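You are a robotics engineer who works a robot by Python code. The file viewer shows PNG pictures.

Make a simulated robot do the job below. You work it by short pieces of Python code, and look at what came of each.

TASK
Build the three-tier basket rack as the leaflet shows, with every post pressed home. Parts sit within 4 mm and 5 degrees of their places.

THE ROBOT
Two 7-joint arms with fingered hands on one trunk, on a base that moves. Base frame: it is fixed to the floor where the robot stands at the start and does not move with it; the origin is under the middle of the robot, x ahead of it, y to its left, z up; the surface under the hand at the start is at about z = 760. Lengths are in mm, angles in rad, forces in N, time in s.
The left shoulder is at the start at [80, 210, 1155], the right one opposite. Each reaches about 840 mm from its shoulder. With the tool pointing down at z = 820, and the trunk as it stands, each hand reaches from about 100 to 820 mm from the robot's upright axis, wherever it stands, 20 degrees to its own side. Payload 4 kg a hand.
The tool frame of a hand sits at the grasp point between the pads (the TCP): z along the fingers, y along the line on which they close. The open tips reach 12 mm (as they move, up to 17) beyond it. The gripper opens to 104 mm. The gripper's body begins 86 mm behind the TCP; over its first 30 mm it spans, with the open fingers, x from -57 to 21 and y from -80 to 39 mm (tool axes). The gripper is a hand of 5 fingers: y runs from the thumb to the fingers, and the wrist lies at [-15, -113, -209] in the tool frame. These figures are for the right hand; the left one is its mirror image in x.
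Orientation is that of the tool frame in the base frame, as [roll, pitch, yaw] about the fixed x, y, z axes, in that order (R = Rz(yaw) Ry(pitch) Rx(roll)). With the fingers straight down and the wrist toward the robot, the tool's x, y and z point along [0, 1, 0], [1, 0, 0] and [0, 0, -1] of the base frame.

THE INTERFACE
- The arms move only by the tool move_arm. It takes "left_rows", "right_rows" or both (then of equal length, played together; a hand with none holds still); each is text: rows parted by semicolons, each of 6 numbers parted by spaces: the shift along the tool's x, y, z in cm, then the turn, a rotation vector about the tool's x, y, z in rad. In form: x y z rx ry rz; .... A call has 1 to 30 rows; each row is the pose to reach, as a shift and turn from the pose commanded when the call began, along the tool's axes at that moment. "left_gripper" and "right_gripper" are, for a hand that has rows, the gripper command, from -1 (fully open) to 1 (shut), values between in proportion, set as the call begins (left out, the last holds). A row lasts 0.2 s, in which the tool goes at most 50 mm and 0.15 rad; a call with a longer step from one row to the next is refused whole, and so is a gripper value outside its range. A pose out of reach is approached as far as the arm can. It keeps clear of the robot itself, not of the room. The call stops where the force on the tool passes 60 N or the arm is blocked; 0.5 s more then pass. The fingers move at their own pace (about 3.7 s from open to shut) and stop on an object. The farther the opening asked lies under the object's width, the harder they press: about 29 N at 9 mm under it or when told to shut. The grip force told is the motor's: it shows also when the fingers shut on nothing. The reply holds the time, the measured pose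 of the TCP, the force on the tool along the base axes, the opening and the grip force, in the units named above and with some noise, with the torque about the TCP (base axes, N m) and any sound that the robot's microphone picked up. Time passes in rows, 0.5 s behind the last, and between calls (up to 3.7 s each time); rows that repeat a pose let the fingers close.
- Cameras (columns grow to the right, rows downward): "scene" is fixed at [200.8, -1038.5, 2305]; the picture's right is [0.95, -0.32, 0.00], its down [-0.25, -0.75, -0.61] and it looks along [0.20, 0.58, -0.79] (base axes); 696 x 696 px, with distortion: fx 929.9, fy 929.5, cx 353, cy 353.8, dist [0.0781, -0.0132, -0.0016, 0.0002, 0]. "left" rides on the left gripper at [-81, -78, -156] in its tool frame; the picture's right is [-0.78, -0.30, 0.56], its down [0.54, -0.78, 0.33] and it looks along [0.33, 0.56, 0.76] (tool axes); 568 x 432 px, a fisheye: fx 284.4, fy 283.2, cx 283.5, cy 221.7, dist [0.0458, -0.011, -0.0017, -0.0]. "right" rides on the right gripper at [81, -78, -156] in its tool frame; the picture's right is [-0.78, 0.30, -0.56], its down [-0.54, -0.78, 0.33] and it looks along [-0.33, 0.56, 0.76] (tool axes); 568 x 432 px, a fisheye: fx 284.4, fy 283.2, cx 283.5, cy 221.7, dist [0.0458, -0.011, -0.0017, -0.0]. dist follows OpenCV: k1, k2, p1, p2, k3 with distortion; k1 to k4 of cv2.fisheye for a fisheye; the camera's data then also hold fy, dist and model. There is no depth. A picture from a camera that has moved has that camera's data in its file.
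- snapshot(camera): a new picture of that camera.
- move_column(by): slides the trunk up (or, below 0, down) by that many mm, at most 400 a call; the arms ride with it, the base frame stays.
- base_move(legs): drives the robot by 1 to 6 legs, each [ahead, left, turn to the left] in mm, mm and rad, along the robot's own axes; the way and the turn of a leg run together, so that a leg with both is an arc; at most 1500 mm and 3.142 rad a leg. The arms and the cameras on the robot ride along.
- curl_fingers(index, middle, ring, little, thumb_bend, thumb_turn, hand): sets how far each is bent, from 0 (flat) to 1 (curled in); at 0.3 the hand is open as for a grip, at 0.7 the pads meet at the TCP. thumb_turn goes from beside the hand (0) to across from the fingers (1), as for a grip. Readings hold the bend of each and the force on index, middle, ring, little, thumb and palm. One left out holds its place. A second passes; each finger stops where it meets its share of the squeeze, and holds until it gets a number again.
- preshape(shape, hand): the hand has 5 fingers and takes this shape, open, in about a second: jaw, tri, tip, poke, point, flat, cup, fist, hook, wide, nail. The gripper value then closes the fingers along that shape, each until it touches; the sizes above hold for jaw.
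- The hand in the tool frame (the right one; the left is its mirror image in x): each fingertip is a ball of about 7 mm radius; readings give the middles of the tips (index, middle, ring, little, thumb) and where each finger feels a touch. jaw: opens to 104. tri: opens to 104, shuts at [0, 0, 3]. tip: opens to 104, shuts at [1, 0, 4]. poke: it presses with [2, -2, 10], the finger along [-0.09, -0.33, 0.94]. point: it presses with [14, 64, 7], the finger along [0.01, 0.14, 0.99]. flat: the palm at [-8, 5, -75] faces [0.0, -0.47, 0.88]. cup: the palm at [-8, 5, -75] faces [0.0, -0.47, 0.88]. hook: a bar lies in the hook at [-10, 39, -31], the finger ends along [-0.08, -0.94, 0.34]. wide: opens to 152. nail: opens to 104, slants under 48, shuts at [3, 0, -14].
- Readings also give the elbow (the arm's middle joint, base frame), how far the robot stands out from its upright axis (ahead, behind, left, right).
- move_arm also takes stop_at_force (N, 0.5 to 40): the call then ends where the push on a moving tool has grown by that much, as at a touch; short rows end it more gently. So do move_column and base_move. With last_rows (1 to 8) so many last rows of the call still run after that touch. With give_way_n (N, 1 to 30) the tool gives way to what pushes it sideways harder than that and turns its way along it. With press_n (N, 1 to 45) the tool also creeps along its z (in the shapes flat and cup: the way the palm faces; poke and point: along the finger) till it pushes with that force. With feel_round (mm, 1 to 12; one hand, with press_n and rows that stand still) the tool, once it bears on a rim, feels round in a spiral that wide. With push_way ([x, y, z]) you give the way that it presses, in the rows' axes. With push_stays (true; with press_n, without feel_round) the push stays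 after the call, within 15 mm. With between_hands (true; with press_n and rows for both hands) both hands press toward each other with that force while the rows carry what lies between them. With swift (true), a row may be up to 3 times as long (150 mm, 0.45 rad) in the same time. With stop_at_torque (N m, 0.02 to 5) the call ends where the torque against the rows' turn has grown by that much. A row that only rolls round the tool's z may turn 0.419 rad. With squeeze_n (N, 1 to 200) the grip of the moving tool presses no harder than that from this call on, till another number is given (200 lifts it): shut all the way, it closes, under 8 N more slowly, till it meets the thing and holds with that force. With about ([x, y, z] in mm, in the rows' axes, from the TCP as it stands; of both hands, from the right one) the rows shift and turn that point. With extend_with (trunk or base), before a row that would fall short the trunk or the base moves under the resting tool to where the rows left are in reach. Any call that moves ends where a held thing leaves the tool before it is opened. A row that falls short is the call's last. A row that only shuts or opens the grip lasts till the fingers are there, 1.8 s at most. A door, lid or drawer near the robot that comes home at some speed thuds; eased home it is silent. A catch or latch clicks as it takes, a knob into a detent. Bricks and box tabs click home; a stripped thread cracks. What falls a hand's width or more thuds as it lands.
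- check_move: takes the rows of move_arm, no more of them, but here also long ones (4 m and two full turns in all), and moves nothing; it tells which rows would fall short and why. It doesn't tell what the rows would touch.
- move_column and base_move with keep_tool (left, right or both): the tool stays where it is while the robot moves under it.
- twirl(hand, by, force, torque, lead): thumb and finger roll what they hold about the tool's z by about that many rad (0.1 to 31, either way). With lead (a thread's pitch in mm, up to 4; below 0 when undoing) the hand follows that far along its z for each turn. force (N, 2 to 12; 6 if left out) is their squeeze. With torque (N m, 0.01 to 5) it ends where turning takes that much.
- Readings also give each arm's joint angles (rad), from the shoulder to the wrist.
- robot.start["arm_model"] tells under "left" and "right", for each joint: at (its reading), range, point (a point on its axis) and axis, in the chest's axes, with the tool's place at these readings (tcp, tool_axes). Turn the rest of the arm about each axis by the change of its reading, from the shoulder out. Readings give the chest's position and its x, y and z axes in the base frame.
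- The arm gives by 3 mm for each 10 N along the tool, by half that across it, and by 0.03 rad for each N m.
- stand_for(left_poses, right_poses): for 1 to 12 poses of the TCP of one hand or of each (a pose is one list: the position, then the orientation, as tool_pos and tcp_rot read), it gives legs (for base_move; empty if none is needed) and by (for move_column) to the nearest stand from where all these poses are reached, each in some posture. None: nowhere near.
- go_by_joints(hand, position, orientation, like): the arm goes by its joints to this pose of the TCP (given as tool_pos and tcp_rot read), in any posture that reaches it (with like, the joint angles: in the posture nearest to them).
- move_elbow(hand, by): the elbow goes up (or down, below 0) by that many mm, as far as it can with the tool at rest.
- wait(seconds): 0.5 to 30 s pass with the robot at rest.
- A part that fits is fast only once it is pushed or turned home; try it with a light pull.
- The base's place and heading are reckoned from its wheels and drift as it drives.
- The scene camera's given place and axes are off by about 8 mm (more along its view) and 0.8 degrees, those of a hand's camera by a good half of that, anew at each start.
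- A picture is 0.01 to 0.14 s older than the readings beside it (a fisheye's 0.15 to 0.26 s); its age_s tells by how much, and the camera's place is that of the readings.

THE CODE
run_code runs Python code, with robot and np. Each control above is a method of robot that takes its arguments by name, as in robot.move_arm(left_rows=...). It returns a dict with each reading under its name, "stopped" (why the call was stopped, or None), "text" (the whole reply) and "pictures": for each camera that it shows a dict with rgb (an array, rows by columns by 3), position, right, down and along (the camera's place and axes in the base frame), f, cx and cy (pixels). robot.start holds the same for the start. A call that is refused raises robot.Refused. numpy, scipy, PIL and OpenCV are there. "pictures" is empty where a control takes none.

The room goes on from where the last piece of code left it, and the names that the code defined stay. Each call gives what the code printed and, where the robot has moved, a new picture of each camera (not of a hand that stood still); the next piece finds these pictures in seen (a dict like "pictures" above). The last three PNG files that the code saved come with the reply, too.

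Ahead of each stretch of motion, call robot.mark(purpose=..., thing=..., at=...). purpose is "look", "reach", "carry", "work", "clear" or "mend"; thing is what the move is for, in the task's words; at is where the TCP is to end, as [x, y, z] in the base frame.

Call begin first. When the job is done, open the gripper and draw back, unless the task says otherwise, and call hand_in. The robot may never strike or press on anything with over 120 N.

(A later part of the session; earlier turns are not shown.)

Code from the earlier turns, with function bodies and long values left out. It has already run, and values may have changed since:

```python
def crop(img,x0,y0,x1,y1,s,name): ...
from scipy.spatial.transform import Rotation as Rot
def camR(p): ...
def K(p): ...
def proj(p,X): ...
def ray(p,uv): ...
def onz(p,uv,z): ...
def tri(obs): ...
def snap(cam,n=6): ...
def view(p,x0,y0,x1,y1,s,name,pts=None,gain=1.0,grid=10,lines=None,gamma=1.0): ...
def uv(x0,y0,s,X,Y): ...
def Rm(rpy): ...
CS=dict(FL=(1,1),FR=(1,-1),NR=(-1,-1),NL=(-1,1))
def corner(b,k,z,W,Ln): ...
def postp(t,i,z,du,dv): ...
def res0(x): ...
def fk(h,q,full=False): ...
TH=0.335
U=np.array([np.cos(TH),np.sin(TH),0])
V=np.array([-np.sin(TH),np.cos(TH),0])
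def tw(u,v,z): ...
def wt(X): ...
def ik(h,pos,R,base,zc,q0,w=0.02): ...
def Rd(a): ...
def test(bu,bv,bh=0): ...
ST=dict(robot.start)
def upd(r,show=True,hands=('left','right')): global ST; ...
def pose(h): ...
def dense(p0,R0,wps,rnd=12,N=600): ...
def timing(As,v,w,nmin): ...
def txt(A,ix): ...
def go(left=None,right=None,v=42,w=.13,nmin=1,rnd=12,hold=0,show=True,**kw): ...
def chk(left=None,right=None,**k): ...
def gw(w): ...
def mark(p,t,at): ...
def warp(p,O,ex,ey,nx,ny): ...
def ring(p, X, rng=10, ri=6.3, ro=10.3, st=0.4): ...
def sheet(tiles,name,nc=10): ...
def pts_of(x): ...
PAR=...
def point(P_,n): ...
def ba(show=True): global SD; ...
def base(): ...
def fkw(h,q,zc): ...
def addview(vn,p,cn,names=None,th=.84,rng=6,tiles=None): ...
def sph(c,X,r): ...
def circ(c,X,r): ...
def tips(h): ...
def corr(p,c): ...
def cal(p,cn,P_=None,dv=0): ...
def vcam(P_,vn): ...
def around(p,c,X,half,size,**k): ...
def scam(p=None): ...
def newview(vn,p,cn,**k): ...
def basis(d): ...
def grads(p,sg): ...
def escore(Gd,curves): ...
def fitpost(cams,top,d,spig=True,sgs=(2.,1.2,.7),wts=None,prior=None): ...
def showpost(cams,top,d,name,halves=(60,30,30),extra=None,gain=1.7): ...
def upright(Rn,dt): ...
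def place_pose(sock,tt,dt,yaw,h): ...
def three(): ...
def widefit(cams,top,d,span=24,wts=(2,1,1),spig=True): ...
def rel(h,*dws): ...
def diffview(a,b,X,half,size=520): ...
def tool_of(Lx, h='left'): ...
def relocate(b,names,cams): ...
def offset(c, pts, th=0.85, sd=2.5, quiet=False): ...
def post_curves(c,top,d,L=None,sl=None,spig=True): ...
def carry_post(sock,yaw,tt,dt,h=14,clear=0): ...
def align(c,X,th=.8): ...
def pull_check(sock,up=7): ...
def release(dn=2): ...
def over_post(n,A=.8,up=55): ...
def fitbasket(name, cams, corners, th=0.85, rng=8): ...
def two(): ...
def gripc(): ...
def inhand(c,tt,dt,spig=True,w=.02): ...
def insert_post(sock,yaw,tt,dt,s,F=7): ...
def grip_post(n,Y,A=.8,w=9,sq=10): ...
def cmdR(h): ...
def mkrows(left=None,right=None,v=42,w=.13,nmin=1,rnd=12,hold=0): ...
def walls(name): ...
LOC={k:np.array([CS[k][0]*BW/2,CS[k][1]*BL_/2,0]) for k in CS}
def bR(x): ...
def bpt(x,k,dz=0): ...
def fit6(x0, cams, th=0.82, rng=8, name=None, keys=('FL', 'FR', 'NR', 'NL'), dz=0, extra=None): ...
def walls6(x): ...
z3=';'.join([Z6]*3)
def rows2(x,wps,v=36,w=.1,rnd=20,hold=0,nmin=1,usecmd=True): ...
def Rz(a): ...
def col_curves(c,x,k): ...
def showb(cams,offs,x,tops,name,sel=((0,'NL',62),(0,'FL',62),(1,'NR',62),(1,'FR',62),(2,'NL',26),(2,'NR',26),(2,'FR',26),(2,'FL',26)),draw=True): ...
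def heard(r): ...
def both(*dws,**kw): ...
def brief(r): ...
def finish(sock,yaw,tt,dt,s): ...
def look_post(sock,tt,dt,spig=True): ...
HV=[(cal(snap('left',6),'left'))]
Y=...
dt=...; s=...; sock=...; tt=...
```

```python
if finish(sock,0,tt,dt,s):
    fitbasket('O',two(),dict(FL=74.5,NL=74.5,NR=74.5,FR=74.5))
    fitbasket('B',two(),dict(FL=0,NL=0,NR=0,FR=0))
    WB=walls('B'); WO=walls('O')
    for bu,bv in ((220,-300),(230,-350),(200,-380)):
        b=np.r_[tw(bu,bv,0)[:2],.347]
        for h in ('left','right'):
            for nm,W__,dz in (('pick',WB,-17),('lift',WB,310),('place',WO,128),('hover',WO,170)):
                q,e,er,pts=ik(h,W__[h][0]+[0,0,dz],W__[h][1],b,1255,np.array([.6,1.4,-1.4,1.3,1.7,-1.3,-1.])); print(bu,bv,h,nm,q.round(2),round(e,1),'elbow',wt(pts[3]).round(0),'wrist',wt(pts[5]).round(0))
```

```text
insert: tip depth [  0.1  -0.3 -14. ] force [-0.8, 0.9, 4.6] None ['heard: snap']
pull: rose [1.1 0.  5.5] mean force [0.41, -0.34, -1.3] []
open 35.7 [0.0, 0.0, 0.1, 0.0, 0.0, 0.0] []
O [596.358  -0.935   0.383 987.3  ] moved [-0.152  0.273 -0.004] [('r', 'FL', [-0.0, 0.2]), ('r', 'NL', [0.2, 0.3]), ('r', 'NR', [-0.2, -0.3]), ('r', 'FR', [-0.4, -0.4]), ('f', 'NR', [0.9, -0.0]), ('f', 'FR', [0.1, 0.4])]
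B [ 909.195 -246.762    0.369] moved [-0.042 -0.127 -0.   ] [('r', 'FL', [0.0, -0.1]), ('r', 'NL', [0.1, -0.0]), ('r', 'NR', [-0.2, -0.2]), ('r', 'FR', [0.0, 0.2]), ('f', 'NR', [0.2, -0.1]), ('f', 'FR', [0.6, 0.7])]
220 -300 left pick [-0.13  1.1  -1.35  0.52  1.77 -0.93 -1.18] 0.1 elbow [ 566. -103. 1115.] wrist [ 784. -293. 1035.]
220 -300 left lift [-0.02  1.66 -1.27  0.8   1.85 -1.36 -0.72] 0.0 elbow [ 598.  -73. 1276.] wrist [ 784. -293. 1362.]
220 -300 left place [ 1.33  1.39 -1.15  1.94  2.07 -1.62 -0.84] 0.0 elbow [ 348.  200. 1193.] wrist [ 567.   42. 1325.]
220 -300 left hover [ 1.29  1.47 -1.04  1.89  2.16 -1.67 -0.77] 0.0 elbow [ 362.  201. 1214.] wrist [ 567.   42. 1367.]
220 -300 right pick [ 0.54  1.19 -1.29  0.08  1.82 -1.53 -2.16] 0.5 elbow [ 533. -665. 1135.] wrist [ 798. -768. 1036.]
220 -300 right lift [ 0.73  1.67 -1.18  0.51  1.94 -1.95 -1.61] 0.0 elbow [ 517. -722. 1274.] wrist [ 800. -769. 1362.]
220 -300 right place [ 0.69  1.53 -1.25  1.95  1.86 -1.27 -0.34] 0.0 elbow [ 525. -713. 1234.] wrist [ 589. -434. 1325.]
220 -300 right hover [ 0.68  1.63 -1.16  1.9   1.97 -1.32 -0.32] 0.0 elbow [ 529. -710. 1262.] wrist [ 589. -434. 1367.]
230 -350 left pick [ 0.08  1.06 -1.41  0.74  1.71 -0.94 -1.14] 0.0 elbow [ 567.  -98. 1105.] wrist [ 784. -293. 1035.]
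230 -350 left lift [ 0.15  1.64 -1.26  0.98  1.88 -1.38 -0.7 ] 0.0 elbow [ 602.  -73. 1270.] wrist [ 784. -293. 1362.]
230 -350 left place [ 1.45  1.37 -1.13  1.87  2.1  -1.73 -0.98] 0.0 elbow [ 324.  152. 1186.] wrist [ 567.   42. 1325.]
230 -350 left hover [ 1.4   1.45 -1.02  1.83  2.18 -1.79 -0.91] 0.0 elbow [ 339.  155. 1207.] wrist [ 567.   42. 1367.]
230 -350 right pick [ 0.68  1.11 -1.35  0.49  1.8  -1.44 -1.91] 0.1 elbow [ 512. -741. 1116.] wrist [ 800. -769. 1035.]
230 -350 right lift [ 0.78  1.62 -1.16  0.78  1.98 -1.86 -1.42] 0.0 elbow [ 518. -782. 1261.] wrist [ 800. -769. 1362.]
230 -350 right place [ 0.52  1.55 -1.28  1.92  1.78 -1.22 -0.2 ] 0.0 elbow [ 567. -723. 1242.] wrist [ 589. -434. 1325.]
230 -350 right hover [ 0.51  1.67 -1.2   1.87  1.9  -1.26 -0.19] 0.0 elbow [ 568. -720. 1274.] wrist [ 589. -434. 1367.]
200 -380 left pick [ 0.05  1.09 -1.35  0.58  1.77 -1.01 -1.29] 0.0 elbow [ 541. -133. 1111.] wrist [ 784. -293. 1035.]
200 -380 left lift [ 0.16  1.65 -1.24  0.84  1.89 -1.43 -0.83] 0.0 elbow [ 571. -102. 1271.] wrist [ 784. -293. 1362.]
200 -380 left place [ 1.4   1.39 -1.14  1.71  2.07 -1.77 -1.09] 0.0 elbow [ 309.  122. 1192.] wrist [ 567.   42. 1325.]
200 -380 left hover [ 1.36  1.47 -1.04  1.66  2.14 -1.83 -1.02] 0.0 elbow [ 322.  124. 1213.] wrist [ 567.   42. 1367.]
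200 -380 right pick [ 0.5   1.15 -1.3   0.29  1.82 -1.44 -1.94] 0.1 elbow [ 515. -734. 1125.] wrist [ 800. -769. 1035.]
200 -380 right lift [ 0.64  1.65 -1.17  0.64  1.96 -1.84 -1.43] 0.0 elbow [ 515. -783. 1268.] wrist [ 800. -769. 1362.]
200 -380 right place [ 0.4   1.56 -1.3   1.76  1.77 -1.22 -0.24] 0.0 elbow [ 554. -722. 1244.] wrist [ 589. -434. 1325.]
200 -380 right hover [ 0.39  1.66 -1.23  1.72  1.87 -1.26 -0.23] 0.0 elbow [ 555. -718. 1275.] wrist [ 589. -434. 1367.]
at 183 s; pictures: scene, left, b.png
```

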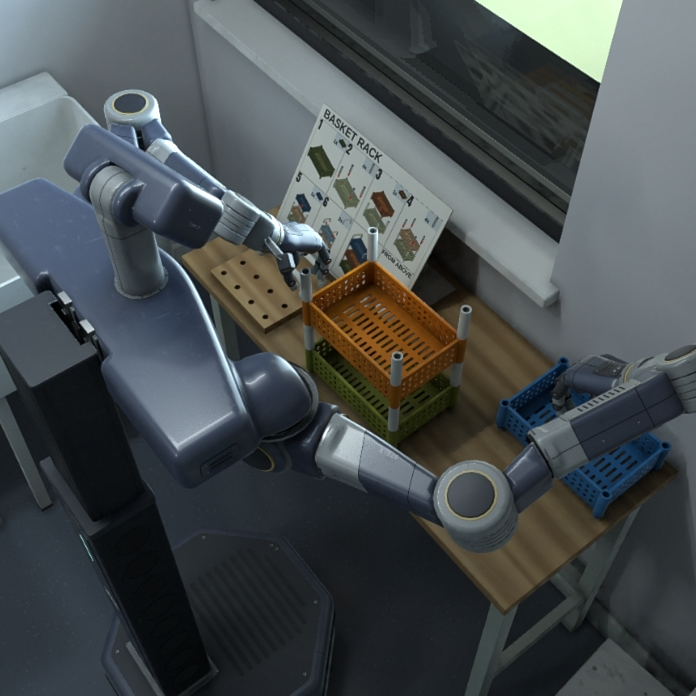

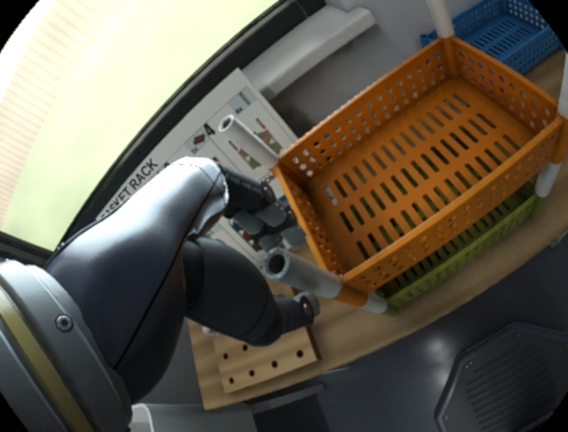

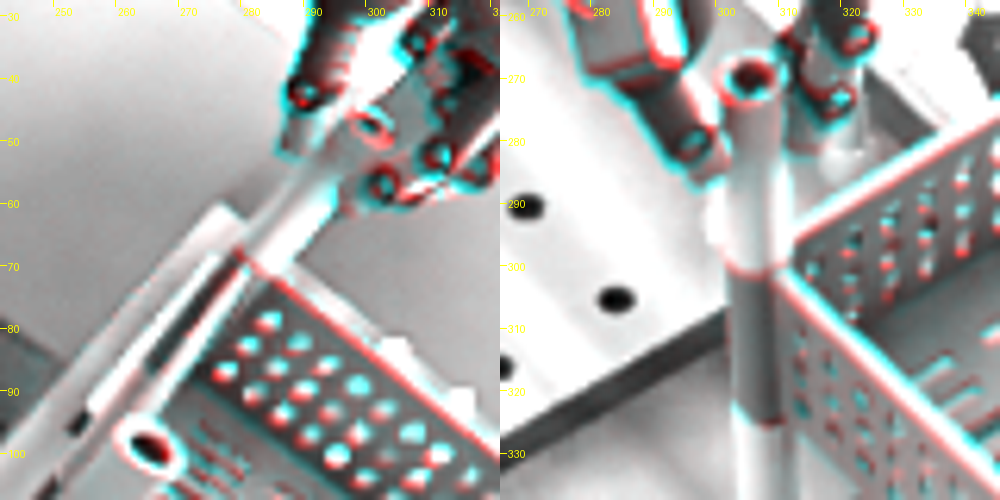

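```python
def Rp(a,pitch): return Rd(a)@Rot.from_rotvec([-pitch,0,0]).as_matrix()
print(wt(Rp(0,.3)[:,2]))
aB=PAR['B'][2]-TH; aO=PAR['O'][2]-TH
XB=(point(PAR,'BNL')+point(PAR,'BNR'))/2; XO=(point(PAR,'ONL')+point(PAR,'ONR'))/2+[0,0,144.8]
def longrows(h,wps):
    p,R=pose(h); return '; '.join(' '.join('%.3f'%a for a in np.r_[(np.array(P_)-p)@R/10,Rot.from_matrix(R.T@R_).as_rotvec()]) for P_,R_ in wps)
for pit in (.2,.35,.5):
    wps=[(XB+[0,0,40],Rp(aB,.25)),(XB-[0,0,17],Rp(aB,.25)),(XB-U*60+[0,0,340],Rp(aB,pit)),(XO+[0,0,50],Rp(aO,pit)),(XO-[0,0,20],Rp(aO,pit))]
    print(pit,robot.check_move(right_rows=longrows('right',wps))['text'].split('\n')[0])
    for dz in (-17,45):
        q,e,er,pts=ik('right',XO+[0,0,dz],Rp(aO,pit),base(),1255,np.array([.2,1.4,-1.4,2.,.9,-1.5,1.3])); print('  ',q.round(2),round(e,1),'elbow',wt(pts[3]).round(0),'wrist',wt(pts[5]).round(0))
```

```text
[ 0.2955 -0.     -0.9553]
0.2 every row is in reach
   [ 0.12  1.61 -1.4   2.12  0.86 -1.96  1.75] 0.0 elbow [ 479. -482. 1261.] wrist [ 331. -223. 1298.]
   [ 0.14  1.81 -1.25  2.06  1.09 -1.96  1.7 ] 0.0 elbow [ 471. -486. 1319.] wrist [ 331. -223. 1360.]
0.35 every row is in reach
   [ 0.08  1.69 -1.54  2.19  0.77 -1.96  1.9 ] 0.0 elbow [ 479. -470. 1289.] wrist [ 306. -224. 1273.]
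   [ 0.11  1.87 -1.35  2.14  0.99 -1.96  1.82] 0.0 elbow [ 467. -478. 1338.] wrist [ 306. -224. 1335.]
0.5 every row is in reach
   [-0.01  1.82 -1.74  2.23  0.72 -1.96  2.11] 0.0 elbow [ 474. -443. 1330.] wrist [ 284. -225. 1245.]
   [ 0.06  1.96 -1.5   2.21  0.91 -1.96  1.98] 0.0 elbow [ 460. -462. 1366.] wrist [ 284. -225. 1306.]
at 183 s; pictures: scene
```

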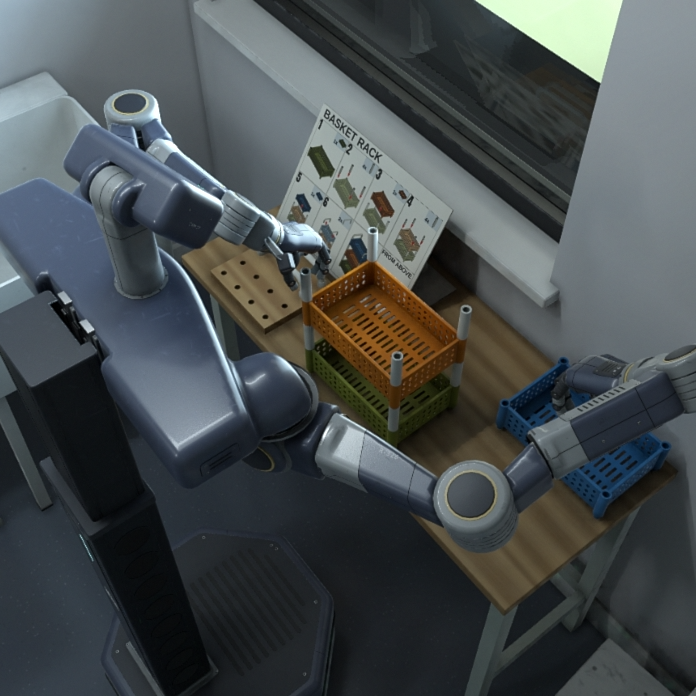

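```python
PIT=.25
p,R=pose('left'); pr,Rr=pose('right'); HB=XB+[0,0,32]
lw=[(p+[0,0,45],R),(p+[0,0,75]+V*5,None),(tw(560,165,1125),Rd(0.017))]
rw=[(HB+[0,0,70],Rp(aB,PIT)),(HB,Rp(aB,PIT))]
rows=mkrows(left=lw,right=rw,rnd=10); t=robot.check_move(**rows)['text']; print(t[:120])
if t.startswith('every row'):
    mark('reach','blue basket',XB-[0,0,17])
    r=upd(robot.move_arm(**rows),show=False); brief(r); print(pose('right')[0]-HB,r['right_joint angles'])
    cams=three(); xb,offs=fit6(np.r_[PAR['B'][:2],842.5,0,0,PAR['B'][2]],cams[1:],name='a.png')
```

```text
every row is in reach
left fingertips at the last pose, as now bent (base frame): [[502.0, 342.0, 1122.0], [495.0, 358.0
187.0 [('left', [473.4, 343.0, 1124.4], [-0.6, -1.0, 0.1], 0.1), ('right', [833.7, -272.4, 872.5], [-0.4, -0.2, -0.3], 0.2)] [] None
[-1.0588  3.1718 -2.0113] [1.178, 1.087, -1.798, 1.428, 0.527, -0.508, 0.742]
pose [ 909.509 -246.611  842.124    0.002   -0.       0.37 ] hands off [[-0.8, 0.0, -0.5], [0.1, -0.0, 0.1]]
  res [(0, 'FL', 0.4), (0, 'NR', 0.3), (0, 'NL', 0.4), (1, 'FL', 0.4), (1, 'FR', 0.9), (1, 'NR', 0.6), (1, 'NL', 0.1)]
at 187 s; pictures: scene, right, left, a.png
```

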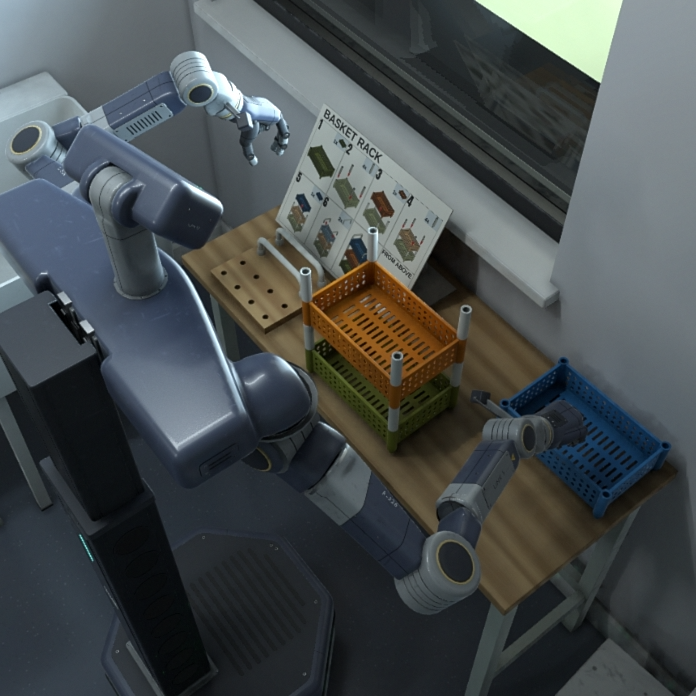

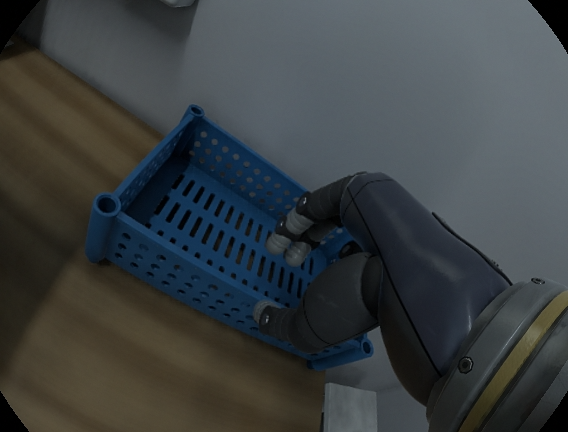

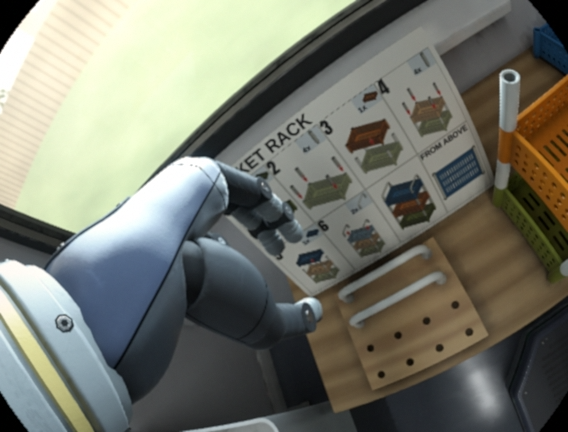

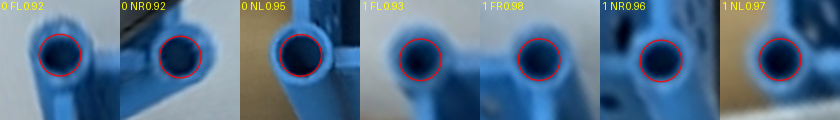

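```python
HV.append(cams[0]); HS=cams[2]
XB=(bpt(xb,'NL')+bpt(xb,'NR'))/2-offs[0]; Rg=Rp(aB,PIT)
Pg=XB-[0,0,20]-Rg@np.array([0,-.7,3.])
mark('reach','blue basket',Pg)
r=go(right=[(Pg+[0,0,38],Rg),(Pg,Rg)],v=15,rnd=3,show=False); brief(r)
r=upd(robot.move_arm(right_rows=z3,right_gripper=1.,squeeze_n=28),hands=['right'])
def rs(): return [cal(snap('right',4),'right'),scam(snap('scene',4))]
xb1,offs=fit6(xb,rs())
p,R=pose('right')
mark('carry','blue basket',XO-[0,0,17])
r=go(right=[(p+[0,0,30]-U*3,R),(p+[0,0,55]-U*15,R)],v=12,rnd=5)
cams=rs(); view(cams[0],60,60,420,400,3,'a.png',gain=1.8,grid=20); view(cams[1],470,320,690,530,4,'b.png',gain=1.5,grid=20)
```

```text
188.6 [('left', [473.4, 342.9, 1124.3], [0.1, 0.2, 0.0], 0.0), ('right', [837.1, -278.7, 826.7], [-0.9, -0.1, -0.6], 0.0)] [] None
time: 190.9
right_tool_pos: [836.5, -278.5, 826.8]
right_force: [-0.5, 0.8, -0.2]
right_mean force: [-0.21, 0.05, 0.27]
right_moment: [0.0, 0.06, -0.02]
right_width: 0.1
right_gripper_force: 28.1
right_finger forces: [13.1, 12.5, 0.0, 0.0, 25.7, 0.1]
right_fingertips: [[9.2, 3.9, 3.6], [-7.7, 4.5, 3.2], [-23.4, -7.3, -62.9], [-35.9, -6.8, -68.3], [0.2, -7.8, 1.5]]
right_touch: [[8.8, 0.2, 2.3], [-7.6, -0.8, 2.0], -, -, [0.7, -2.7, 2.6]]
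right joints allow a turn about the tool's z of: [2.793, -1.92]
  right uvz [ 698.4 -538.   826.8] rot [2.892, 0.001, 1.939] q [ 1.16  0.99 -1.81  1.3   0.46 -0.41  0.72] elbow [ 267. -665. 1092.]
  chest [167.6, -172.0, 1253.1] stopped: None
pose [ 907.915 -246.855  841.504    0.001   -0.004    0.371] hands off [[-1.0, 0.5, 0.9], [0.1, -0.1, -0.1]]
  res [(0, 'FL', 0.3), (0, 'NL', 0.2), (1, 'FL', 0.3), (1, 'FR', 0.9), (1, 'NR', 0.5), (1, 'NL', 0.4)]
time: 192.8
right_tool_pos: [822.4, -283.3, 882.4]
right_force: [0.5, 0.5, -1.6]
right_moment: [-0.05, 0.12, -0.01]
right_width: 0.1
right_gripper_force: 28.4
right_finger forces: [14.3, 13.1, 0.0, 0.0, 27.4, 0.0]
right_fingertips: [[9.8, 3.6, 4.2], [-8.3, 4.0, 4.6], [-25.2, -4.0, -66.3], [-36.6, -5.0, -70.5], [0.2, -7.8, 1.5]]
right_touch: [[8.9, -0.6, 2.9], [-8.4, -0.3, 1.9], -, -, [0.8, -3.8, 3.1]]
right joints allow a turn about the tool's z of: [3.142, -0.524]
  right uvz [ 683.5 -537.9  882.4] rot [2.897, 0.0, 1.939] q [ 1.24  1.11 -1.82  1.5   0.55 -0.53  0.74] elbow [ 259. -687. 1125.]
  chest [167.7, -172.0, 1253.0] stopped: None
at 193 s; pictures: scene, right, a.png, b.png
```

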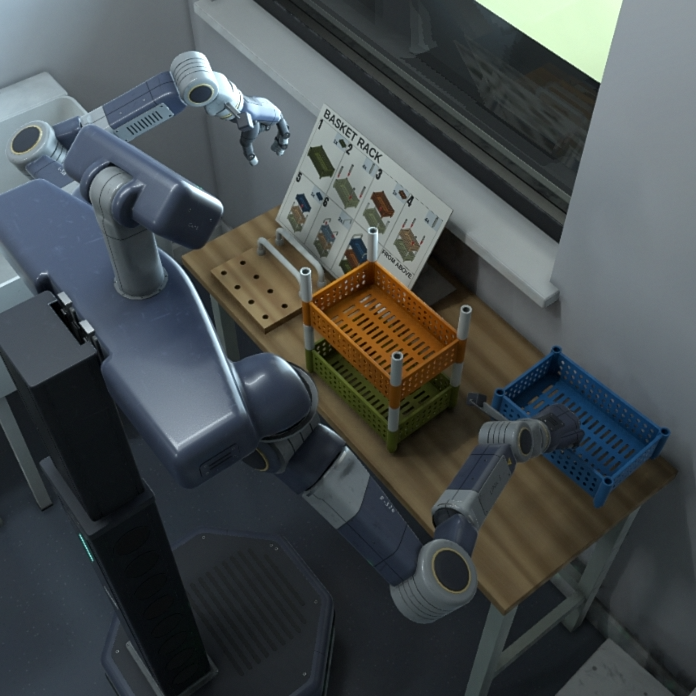

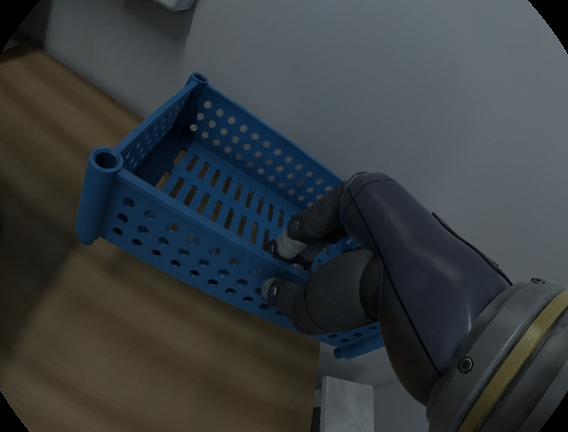

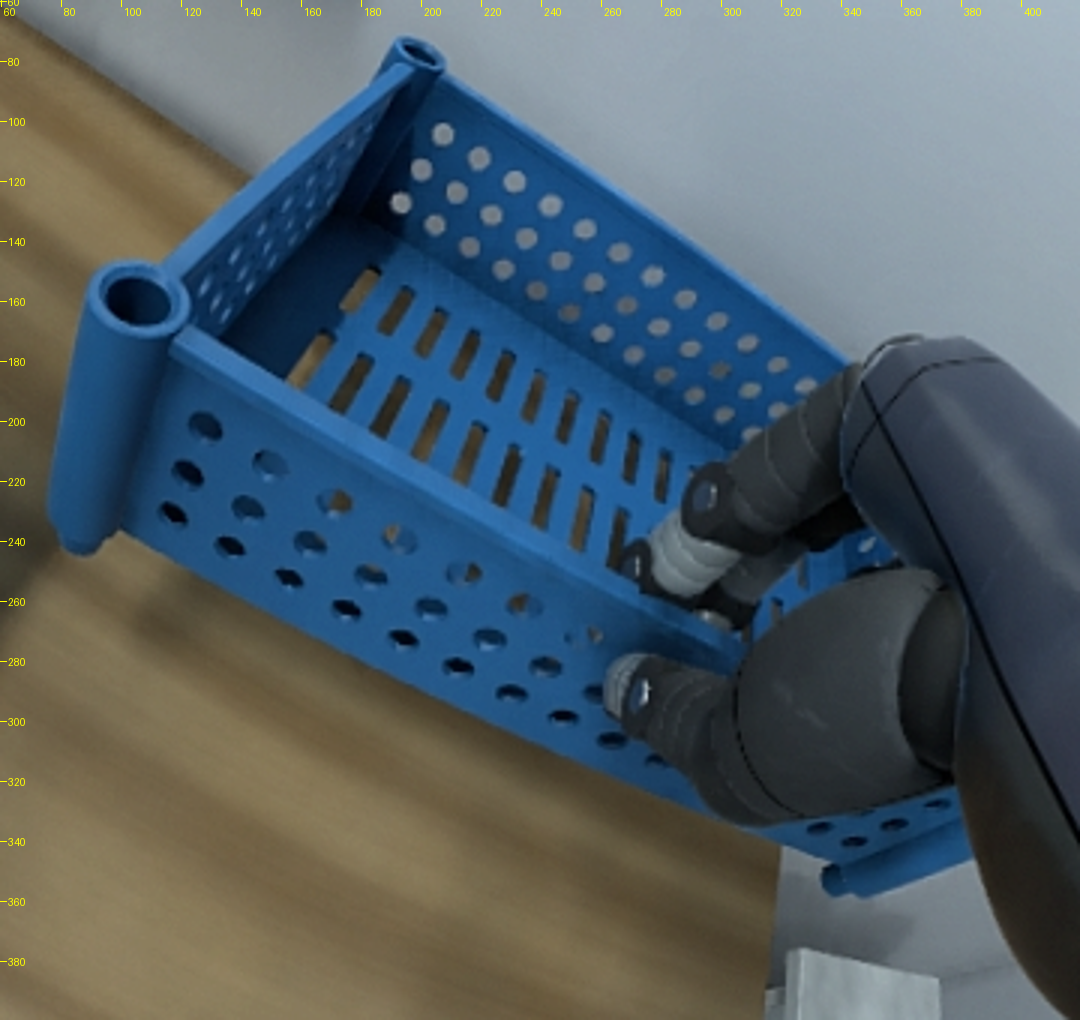

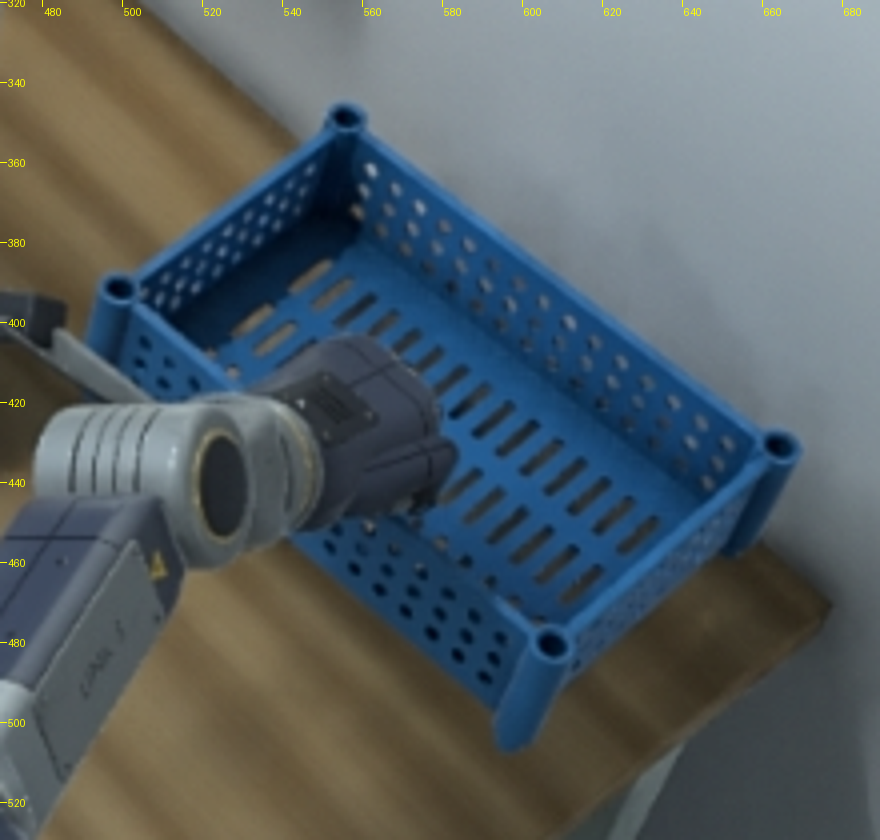

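```python
xg=xb1+np.r_[pose('right')[0]-p,0,0,0]; xg[2]-=4; xg[4]+=.05
xb2,offs=fit6(xg,cams,rng=14); xb2,offs=fit6(xb2,cams)
fitbasket('O',[cams[1]],dict(FL=74.5,NL=74.5,NR=74.5,FR=74.5))
def hand_for(h,x,off,Pb,Rb):
    p,R=pose(h); dR=Rb@bR(x).T; return Pb+dR@(p+off-x[:3])-off,dR@R
o=PAR['O']; ZT=o[3]+74.5; Th=np.r_[o[:2],ZT+82+22]; Rt=Rz(o[2])
c0=wt(xb2[:3])
bw=[(tw(c0[0]-50,c0[1],c0[2]+110),Rt),(tw(590,c0[1]+10,Th[2]+16),Rt),(Th+[0,0,16]-V*15,Rt),(Th,Rt)]
rw=[hand_for('right',xb2,offs[0],*b_) for b_ in bw]
rows=mkrows(right=rw,v=32,rnd=22); t=robot.check_move(**rows)['text']; print(t[:300])
if t.startswith('every row') and abs(xb2[4])<.2:
    mark('carry','blue basket',rw[-1][0]-[0,0,34])
    r=upd(robot.move_arm(**rows),hands=['right'])
    cams=three(); tops={'P'+k:point(PAR,'O'+k)+[0,0,74.5] for k in CS}
    x3,offs=fit6(np.r_[Th,0,0,o[2]],cams,rng=12); x3,offs=fit6(x3,cams,name='a.png',extra=tops)
    for k in LOC: print(k,(bpt(x3,k,-82)-tops['P'+k]).round(1))
    SEL=((0,'FL',62),(0,'NL',62),(1,'NL',70),(1,'NR',50),(2,'NL',28),(2,'NR',28),(2,'FR',28),(2,'FL',28))
    showb(cams,offs,x3,tops,'b.png',sel=SEL)
```

```text
pose [ 892.101 -248.068  893.306   -0.005    0.049    0.414] hands off [[-0.3, 0.7, 0.2], [0.0, -0.1, -0.0]]
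  res [(0, 'FL', 0.4), (0, 'NL', 0.3), (1, 'FL', 0.5), (1, 'FR', 0.5), (1, 'NR', 0.6), (1, 'NL', 0.5)]
pose [ 892.152 -248.014  893.217   -0.005    0.049    0.414] hands off [[-0.3, 0.7, 0.2], [0.0, -0.1, -0.0]]
  res [(0, 'FL', 0.4), (0, 'NL', 0.3), (1, 'FL', 0.5), (1, 'FR', 0.6), (1, 'NR', 0.6), (1, 'NL', 0.5)]
O [596.163  -1.1     0.382 987.3  ] moved [-0.195 -0.164 -0.   ] [('r', 'FL', [0.1, 0.4]), ('r', 'NL', [0.1, -0.1]), ('r', 'NR', [0.0, -0.1]), ('r', 'FR', [-0.2, -0.1])]
every row is in reach
right fingertips at the last pose, as now bent (base frame): [[526.0, -23.0, 1148.0], [533.0, -40.0, 1149.0], [512.0, -65.0, 1213.0], [514.0, -78.0, 1217.0], [519.0, -36.0, 1147.0]]
time: 198.5
right_tool_pos: [525.1, -32.8, 1149.8]
right_force: [-0.5, 0.6, -1.3]
right_moment: [-0.04, 0.14, -0.03]
right_width: 0.1
right_gripper_force: 28.1
right_finger forces: [14.5, 13.0, 0.1, 0.0, 27.3, 0.1]
right_fingertips: [[9.0, 2.6, 4.8], [-8.3, 4.0, 4.6], [-25.2, -4.0, -66.3], [-36.6, -5.0, -70.5], [0.2, -7.8, 1.5]]
right_touch: [[8.4, 0.1, 2.4], [-9.0, -0.6, 2.4], -, -, [1.3, -3.6, 3.9]]
right joints allow a turn about the tool's z of: [0.349, -3.665]
  right uvz [ 485.1 -203.6 1149.8] rot [2.848, -0.007, 1.907] q [ 0.14  1.91 -1.45  2.14  1.05 -1.87  1.93] elbow [ 457. -484. 1350.]
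  chest [167.2, -170.3, 1253.9] stopped: None
pose [ 596.814    0.712 1164.514   -0.004    0.005    0.384] hands off [[-0.0, 0.0, -0.0], [-1.7, -0.2, -0.3], [0.2, 0.0, 0.0]]
  res [(1, 'FL', 0.4), (1, 'NL', 0.3), (2, 'FL', 0.4), (2, 'NL', 0.5)]
pose [ 596.711   -0.298 1165.332   -0.001    0.008    0.386] hands off [[-1.5, -0.1, -1.3], [-1.2, -0.7, 0.2], [0.2, 0.0, 0.1]]
  res [(0, 'PFL', 0.3), (1, 'FL', 0.5), (1, 'NL', 0.4), (1, 'PNR', 0.2), (2, 'FL', 0.5), (2, 'NL', 0.7)]
FL [-0.6  0.6 20.7]
FR [ 0.3  0.9 21.1]
NR [ 0.6  0.3 22.3]
NL [-0.3  0.  22. ]
at 198 s; pictures: scene, right, a.png, b.png
```

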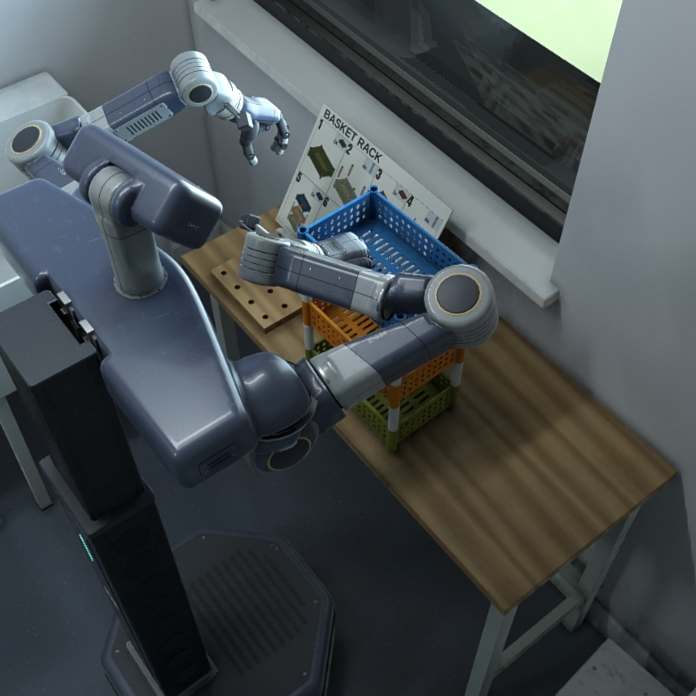

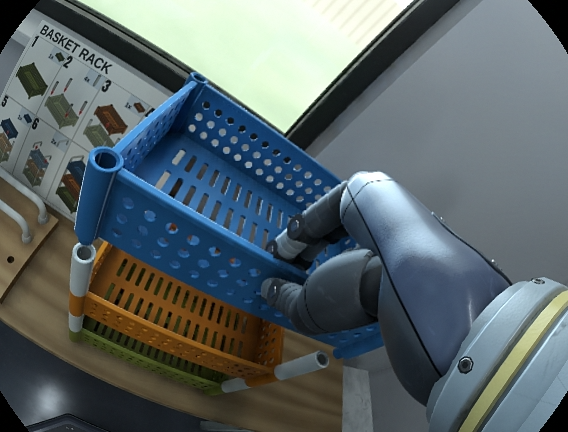

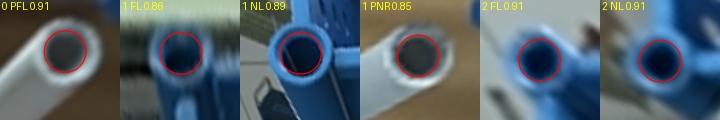

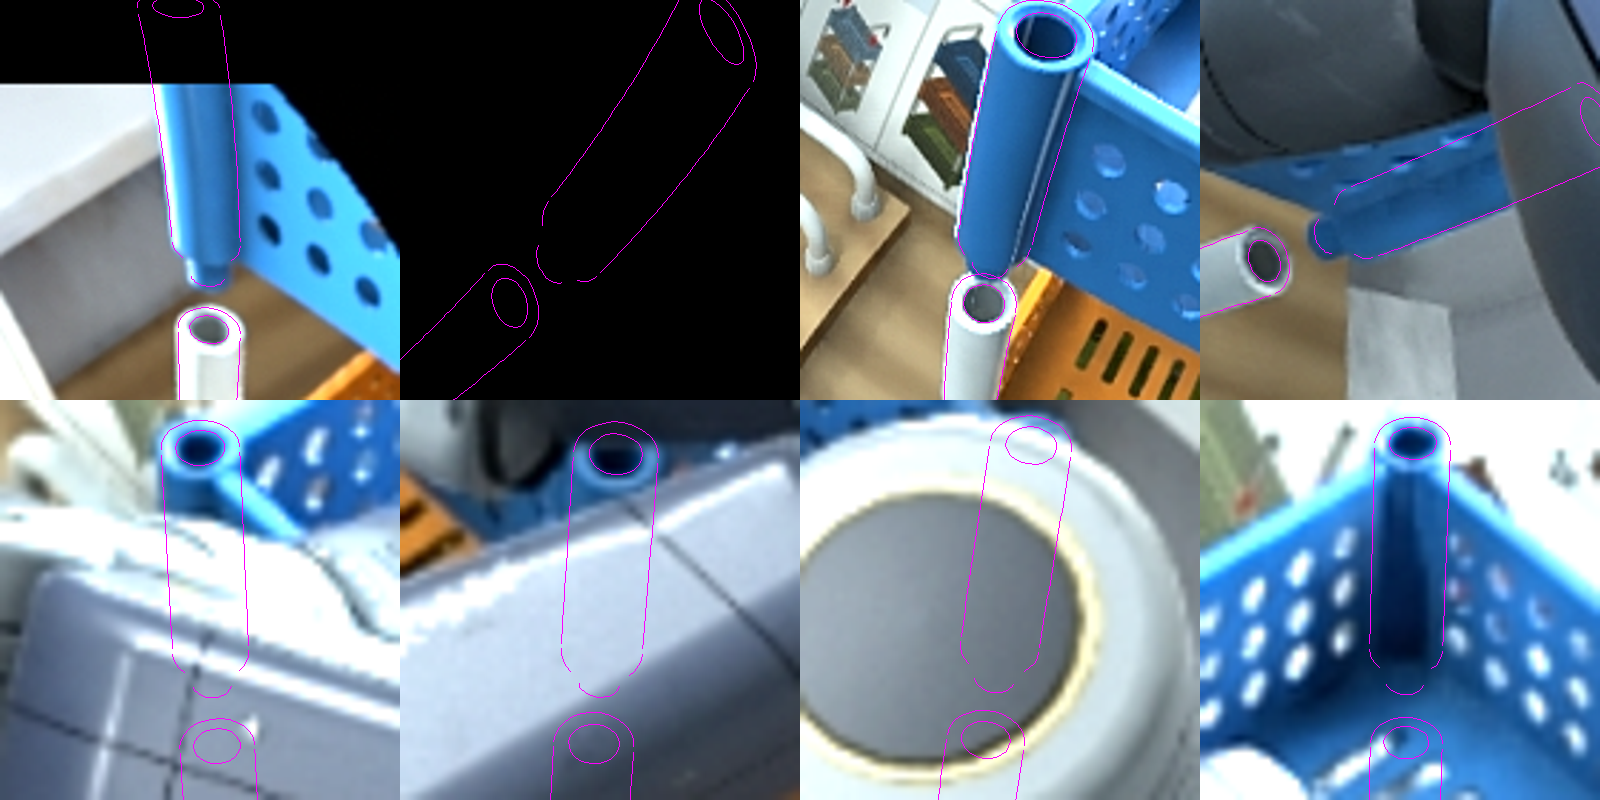

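```python
Ts=np.r_[o[:2],ZT+70.3]
rw=[hand_for('right',x3,offs[1],Ts+[0,0,18],Rt),hand_for('right',x3,offs[1],Ts-[0,0,3.5],Rt)]
mark('work','blue basket',rw[-1][0]+[0,0,3])
r=go(right=rw,v=3.5,w=.02,rnd=1,stop_at_force=7)
cams=three(); x4,offs=fit6(np.r_[Ts+[0,0,1],0,0,o[2]],cams,rng=10)
for k in LOC: print(k,(bpt(x4,k,-70.3)-tops['P'+k]).round(1))
SEL=((0,'FL',62),(1,'FL',62),(1,'NL',70),(1,'NR',50),(2,'NL',28),(2,'NR',28),(2,'FR',28),(2,'FL',28))
showb(cams,offs,x4,tops,'b.png',sel=SEL,draw=False)
```

```text
time: 201.0
right_tool_pos: [523.6, -33.5, 1131.0]
right_force: [-0.1, -0.2, 0.3]
right_moment: [-0.02, 0.17, 0.02]
right_width: 0.1
right_gripper_force: 28.2
right_finger forces: [14.9, 12.9, 0.0, 0.0, 27.8, 0.0]
right_fingertips: [[7.9, 3.2, 4.5], [-8.2, 4.3, 3.4], [-25.2, -4.0, -66.3], [-36.6, -5.0, -70.5], [0.2, -7.8, 1.5]]
right_touch: [[8.5, 1.1, 1.9], [-8.9, 0.0, 2.1], -, -, [0.3, -4.6, 2.8]]
right joints allow a turn about the tool's z of: [0.349, -0.873]
stopped in row 10 (right hand): the force on the tool changed by as much as was asked; the commanded pose now lies on the row's line, as far along as the tool got
  right uvz [ 483.5 -203.8 1131. ] rot [2.838, -0.008, 1.907] q [ 0.12  1.87 -1.52  2.17  0.98 -1.87  1.98] elbow [ 468. -477. 1340.]
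  chest [167.1, -170.3, 1253.9] stopped: stopped in row 10 (right hand): the force on the tool changed by as much as was asked; the commanded pose now lies on the row's line, as far along as the tool got
Traceback (most recent call last):
  File "code68", line 6, in <module>
    cams=three(); x4,offs=fit6(np.r_[Ts+[0,0,1],0,0,o[2]],cams,rng=10)
                          ~~~~^^^^^^^^^^^^^^^^^^^^^^^^^^^^^^^^^^^^^^^^
  File "code45", line 19, in fit6
    s=least_squares(f,np.r_[x0,np.zeros(3*n)],x_scale=np.r_[1,1,1,.01,.01,.01,np.ones(3*n)],loss='soft_l1',f_scale=2)
  File "code45", line 18, in f
    def f(x): return np.r_[np.concatenate([(proj(cams[i],(bpt(x,k,dz) if k in LOC else extra[k])-x[6+3*i:9+3*i])[0]-q)/(.4 if cams[i]['model']=='fisheye' else .2) for i,k,q in O]),x[6:]/sd,(x[:6]-x0)/[20,20,20,.1,.1,.1]]
                           ~~~~~~~~~~~~~~^^^^^^^^^^^^^^^^^^^^^^^^^^^^^^^^^^^^^^^^^^^^^^^^^^^^^^^^^^^^^^^^^^^^^^^^^^^^^^^^^^^^^^^^^^^^^^^^^^^^^^^^^^^^^^^^^^^^^^^^^^^^^^^^^^^^^^^^^^
ValueError: need at least one array to concatenate
at 201 s; pictures: scene, right
```

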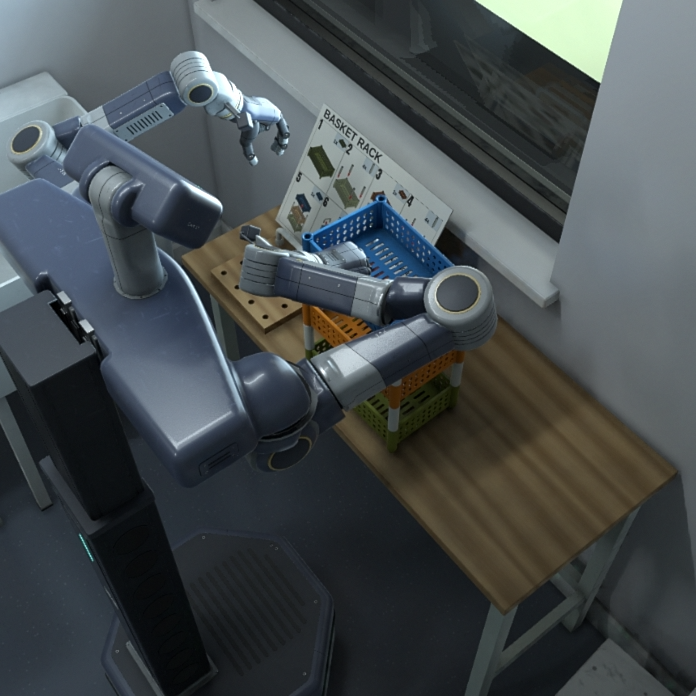

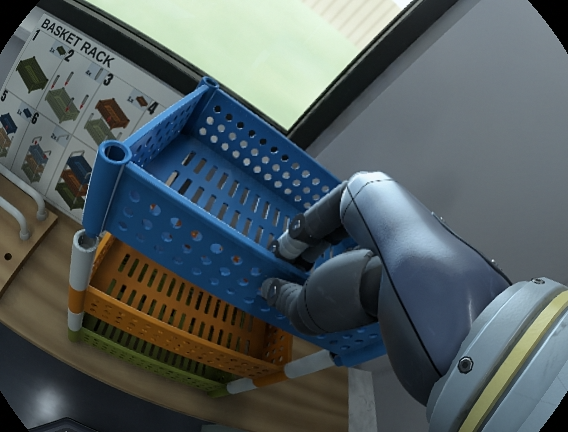

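```python
cams=three()
view(cams[1],50,120,170,290,6,'a.png',gain=1.5); view(cams[1],280,310,400,400,8,'b.png',gain=1.8)
view(cams[0],450,0,568,130,7,'c.png',gain=1.4)
print(tri([(cams[1],(115,152)),(cams[2],(307,236))]),tri([(cams[1],(212,82)),(cams[2],(382,200))]))
print(bpt(x3,'NL'),bpt(x3,'FL'))
```

```text
(array([ 483.1771,   86.828 , 1144.8384]), [0.5, 0.5]) (array([ 636.8216,  135.6927, 1143.446 ]), [1.2, 1.2])
[ 475.8336   85.2534 1165.7761] [ 623.6978  145.3099 1164.5302]
at 201 s; pictures: a.png, b.png, c.png
```

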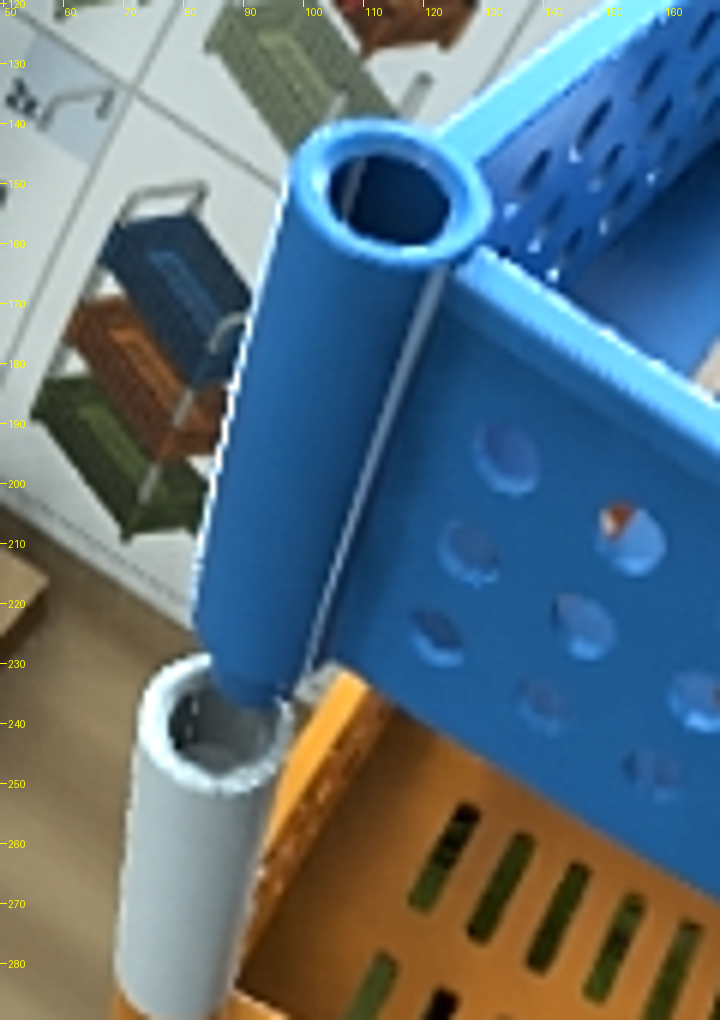

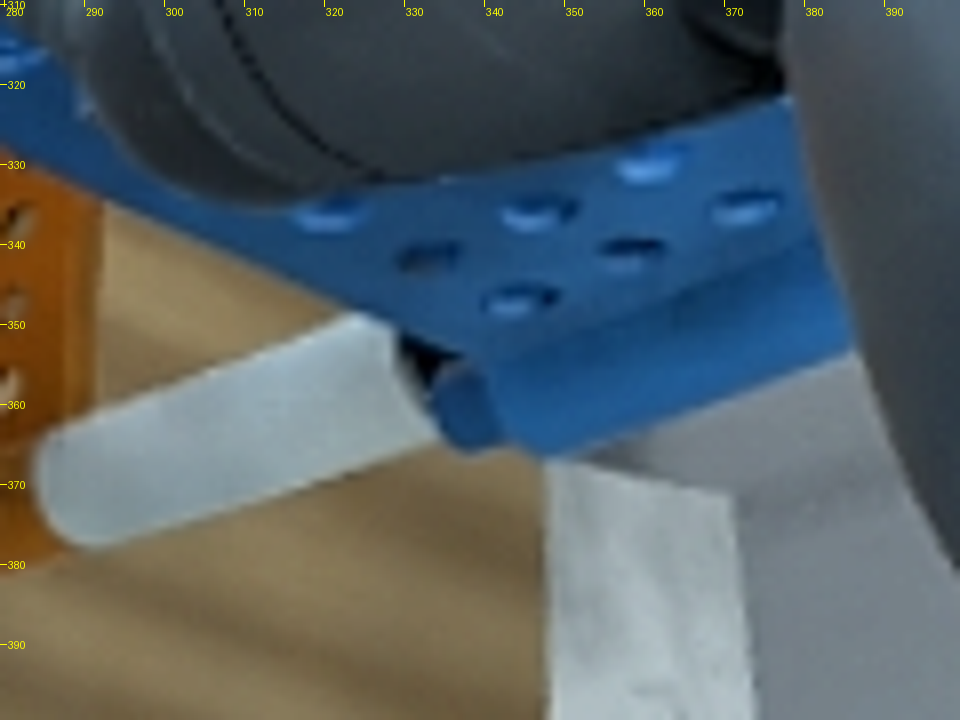

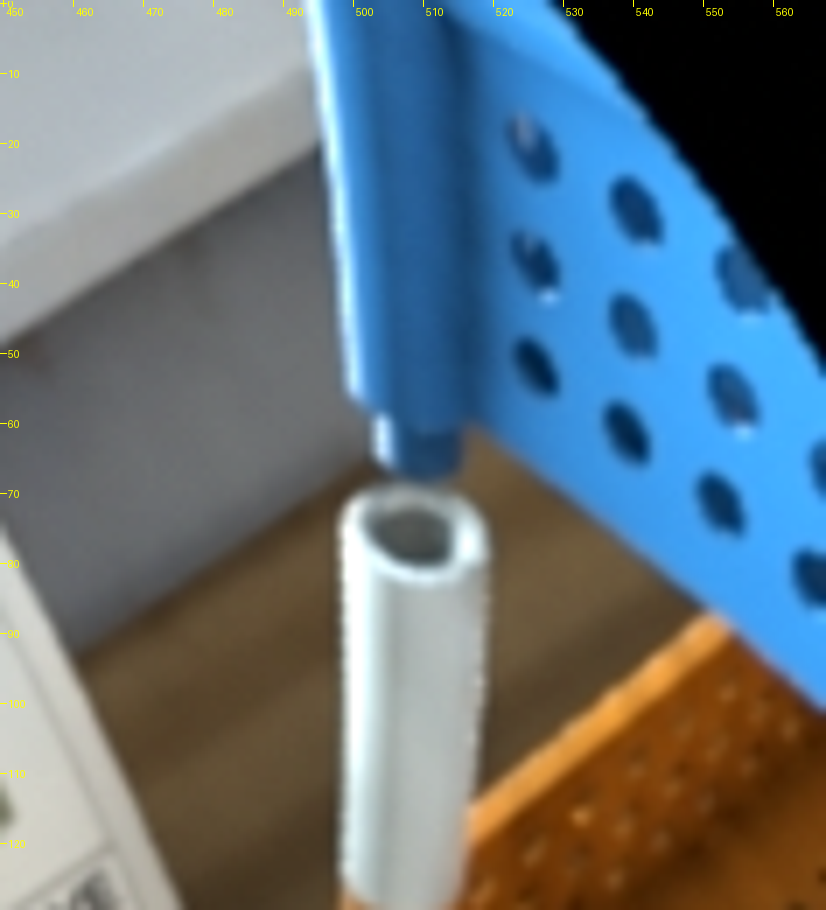

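```python
xg=np.r_[0,0,1144.3,0,.008,.308]; xg[:2]=np.array([483.2,86.8])-bpt(np.r_[0,0,0,xg[3:]],'NL')[:2]
x4,offs=fit6(xg,cams,extra=tops,name='a.png')
for k in LOC: print(k,(bpt(x4,k,-82)-tops['P'+k]).round(1))
p,R=pose('right'); tg=hand_for('right',x4,offs[1],Ts+[0,0,18],Rt)
mark('mend','blue basket',tg[0])
r=go(right=[(p+[0,0,5],R),tg],v=3,w=.02,rnd=.5)
cams=three(); x5,offs=fit6(np.r_[Ts+[0,0,18],0,0,o[2]],cams,rng=16); x5,offs=fit6(x5,cams,extra=tops,name='a.png')
for k in LOC: print(k,(bpt(x5,k,-82)-tops['P'+k]).round(1))
showb(cams,offs,x5,tops,'b.png',sel=SEL)
```

```text
pose [ 599.118   -5.391 1144.346    0.      -0.003    0.317] hands off [[-1.3, -0.2, -1.1], [0.2, 0.4, 0.8], [-0.0, -0.0, -0.1]]
  res [(0, 'PFL', 0.2), (1, 'FL', 0.4), (1, 'NL', 0.3), (2, 'FL', 0.6), (2, 'NL', 0.6)]
FL [12.6 -6.3  0.8]
FR [ -2.7 -11.9   0.8]
NR [-6.2 -2.1  0.3]
NL [9.  3.5 0.3]
time: 203.4
right_tool_pos: [523.1, -35.2, 1137.0]
right_force: [-0.4, 0.2, -1.3]
right_moment: [-0.06, 0.12, -0.03]
right_width: 0.1
right_gripper_force: 28.0
right_finger forces: [15.0, 12.8, 0.0, 0.0, 27.7, 0.1]
right_fingertips: [[8.9, 3.4, 4.3], [-8.2, 4.3, 3.4], [-25.2, -4.0, -66.3], [-36.6, -5.0, -70.5], [0.2, -7.8, 1.5]]
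right_touch: [[8.7, 0.5, 1.8], [-8.9, 0.0, 1.7], -, -, [0.1, -4.4, 4.4]]
right joints allow a turn about the tool's z of: [0.524, -0.873]
  right uvz [ 482.4 -205.2 1137. ] rot [2.844, -0.01, 1.966] q [ 0.17  1.87 -1.48  2.2   0.98 -1.83  1.91] elbow [ 462. -492. 1339.]
  chest [167.2, -170.3, 1253.9] stopped: None
pose [ 593.966   -2.282 1151.492    0.004   -0.001    0.411] hands off [[0.0, -0.0, 0.0], [-0.7, 0.6, 0.8], [0.1, -0.1, -0.1]]
  res [(1, 'FL', 0.3), (1, 'NL', 0.2), (2, 'FL', 0.5), (2, 'NL', 0.6)]
pose [ 593.973   -1.187 1150.559    0.001   -0.005    0.409] hands off [[0.0, 0.0, 0.0], [-1.6, 1.0, 0.4], [0.0, -0.1, -0.2]]
  res [(1, 'FL', 0.2), (1, 'NL', 0.2), (1, 'PNR', 0.3), (2, 'FL', 0.3), (2, 'NL', 0.4)]
FL [-5.8  0.9  7.3]
FR [0.4 3.4 7. ]
NR [ 2.1 -0.5  6.2]
NL [-4.1 -3.   6.5]
at 203 s; pictures: scene, right, a.png, b.png
```

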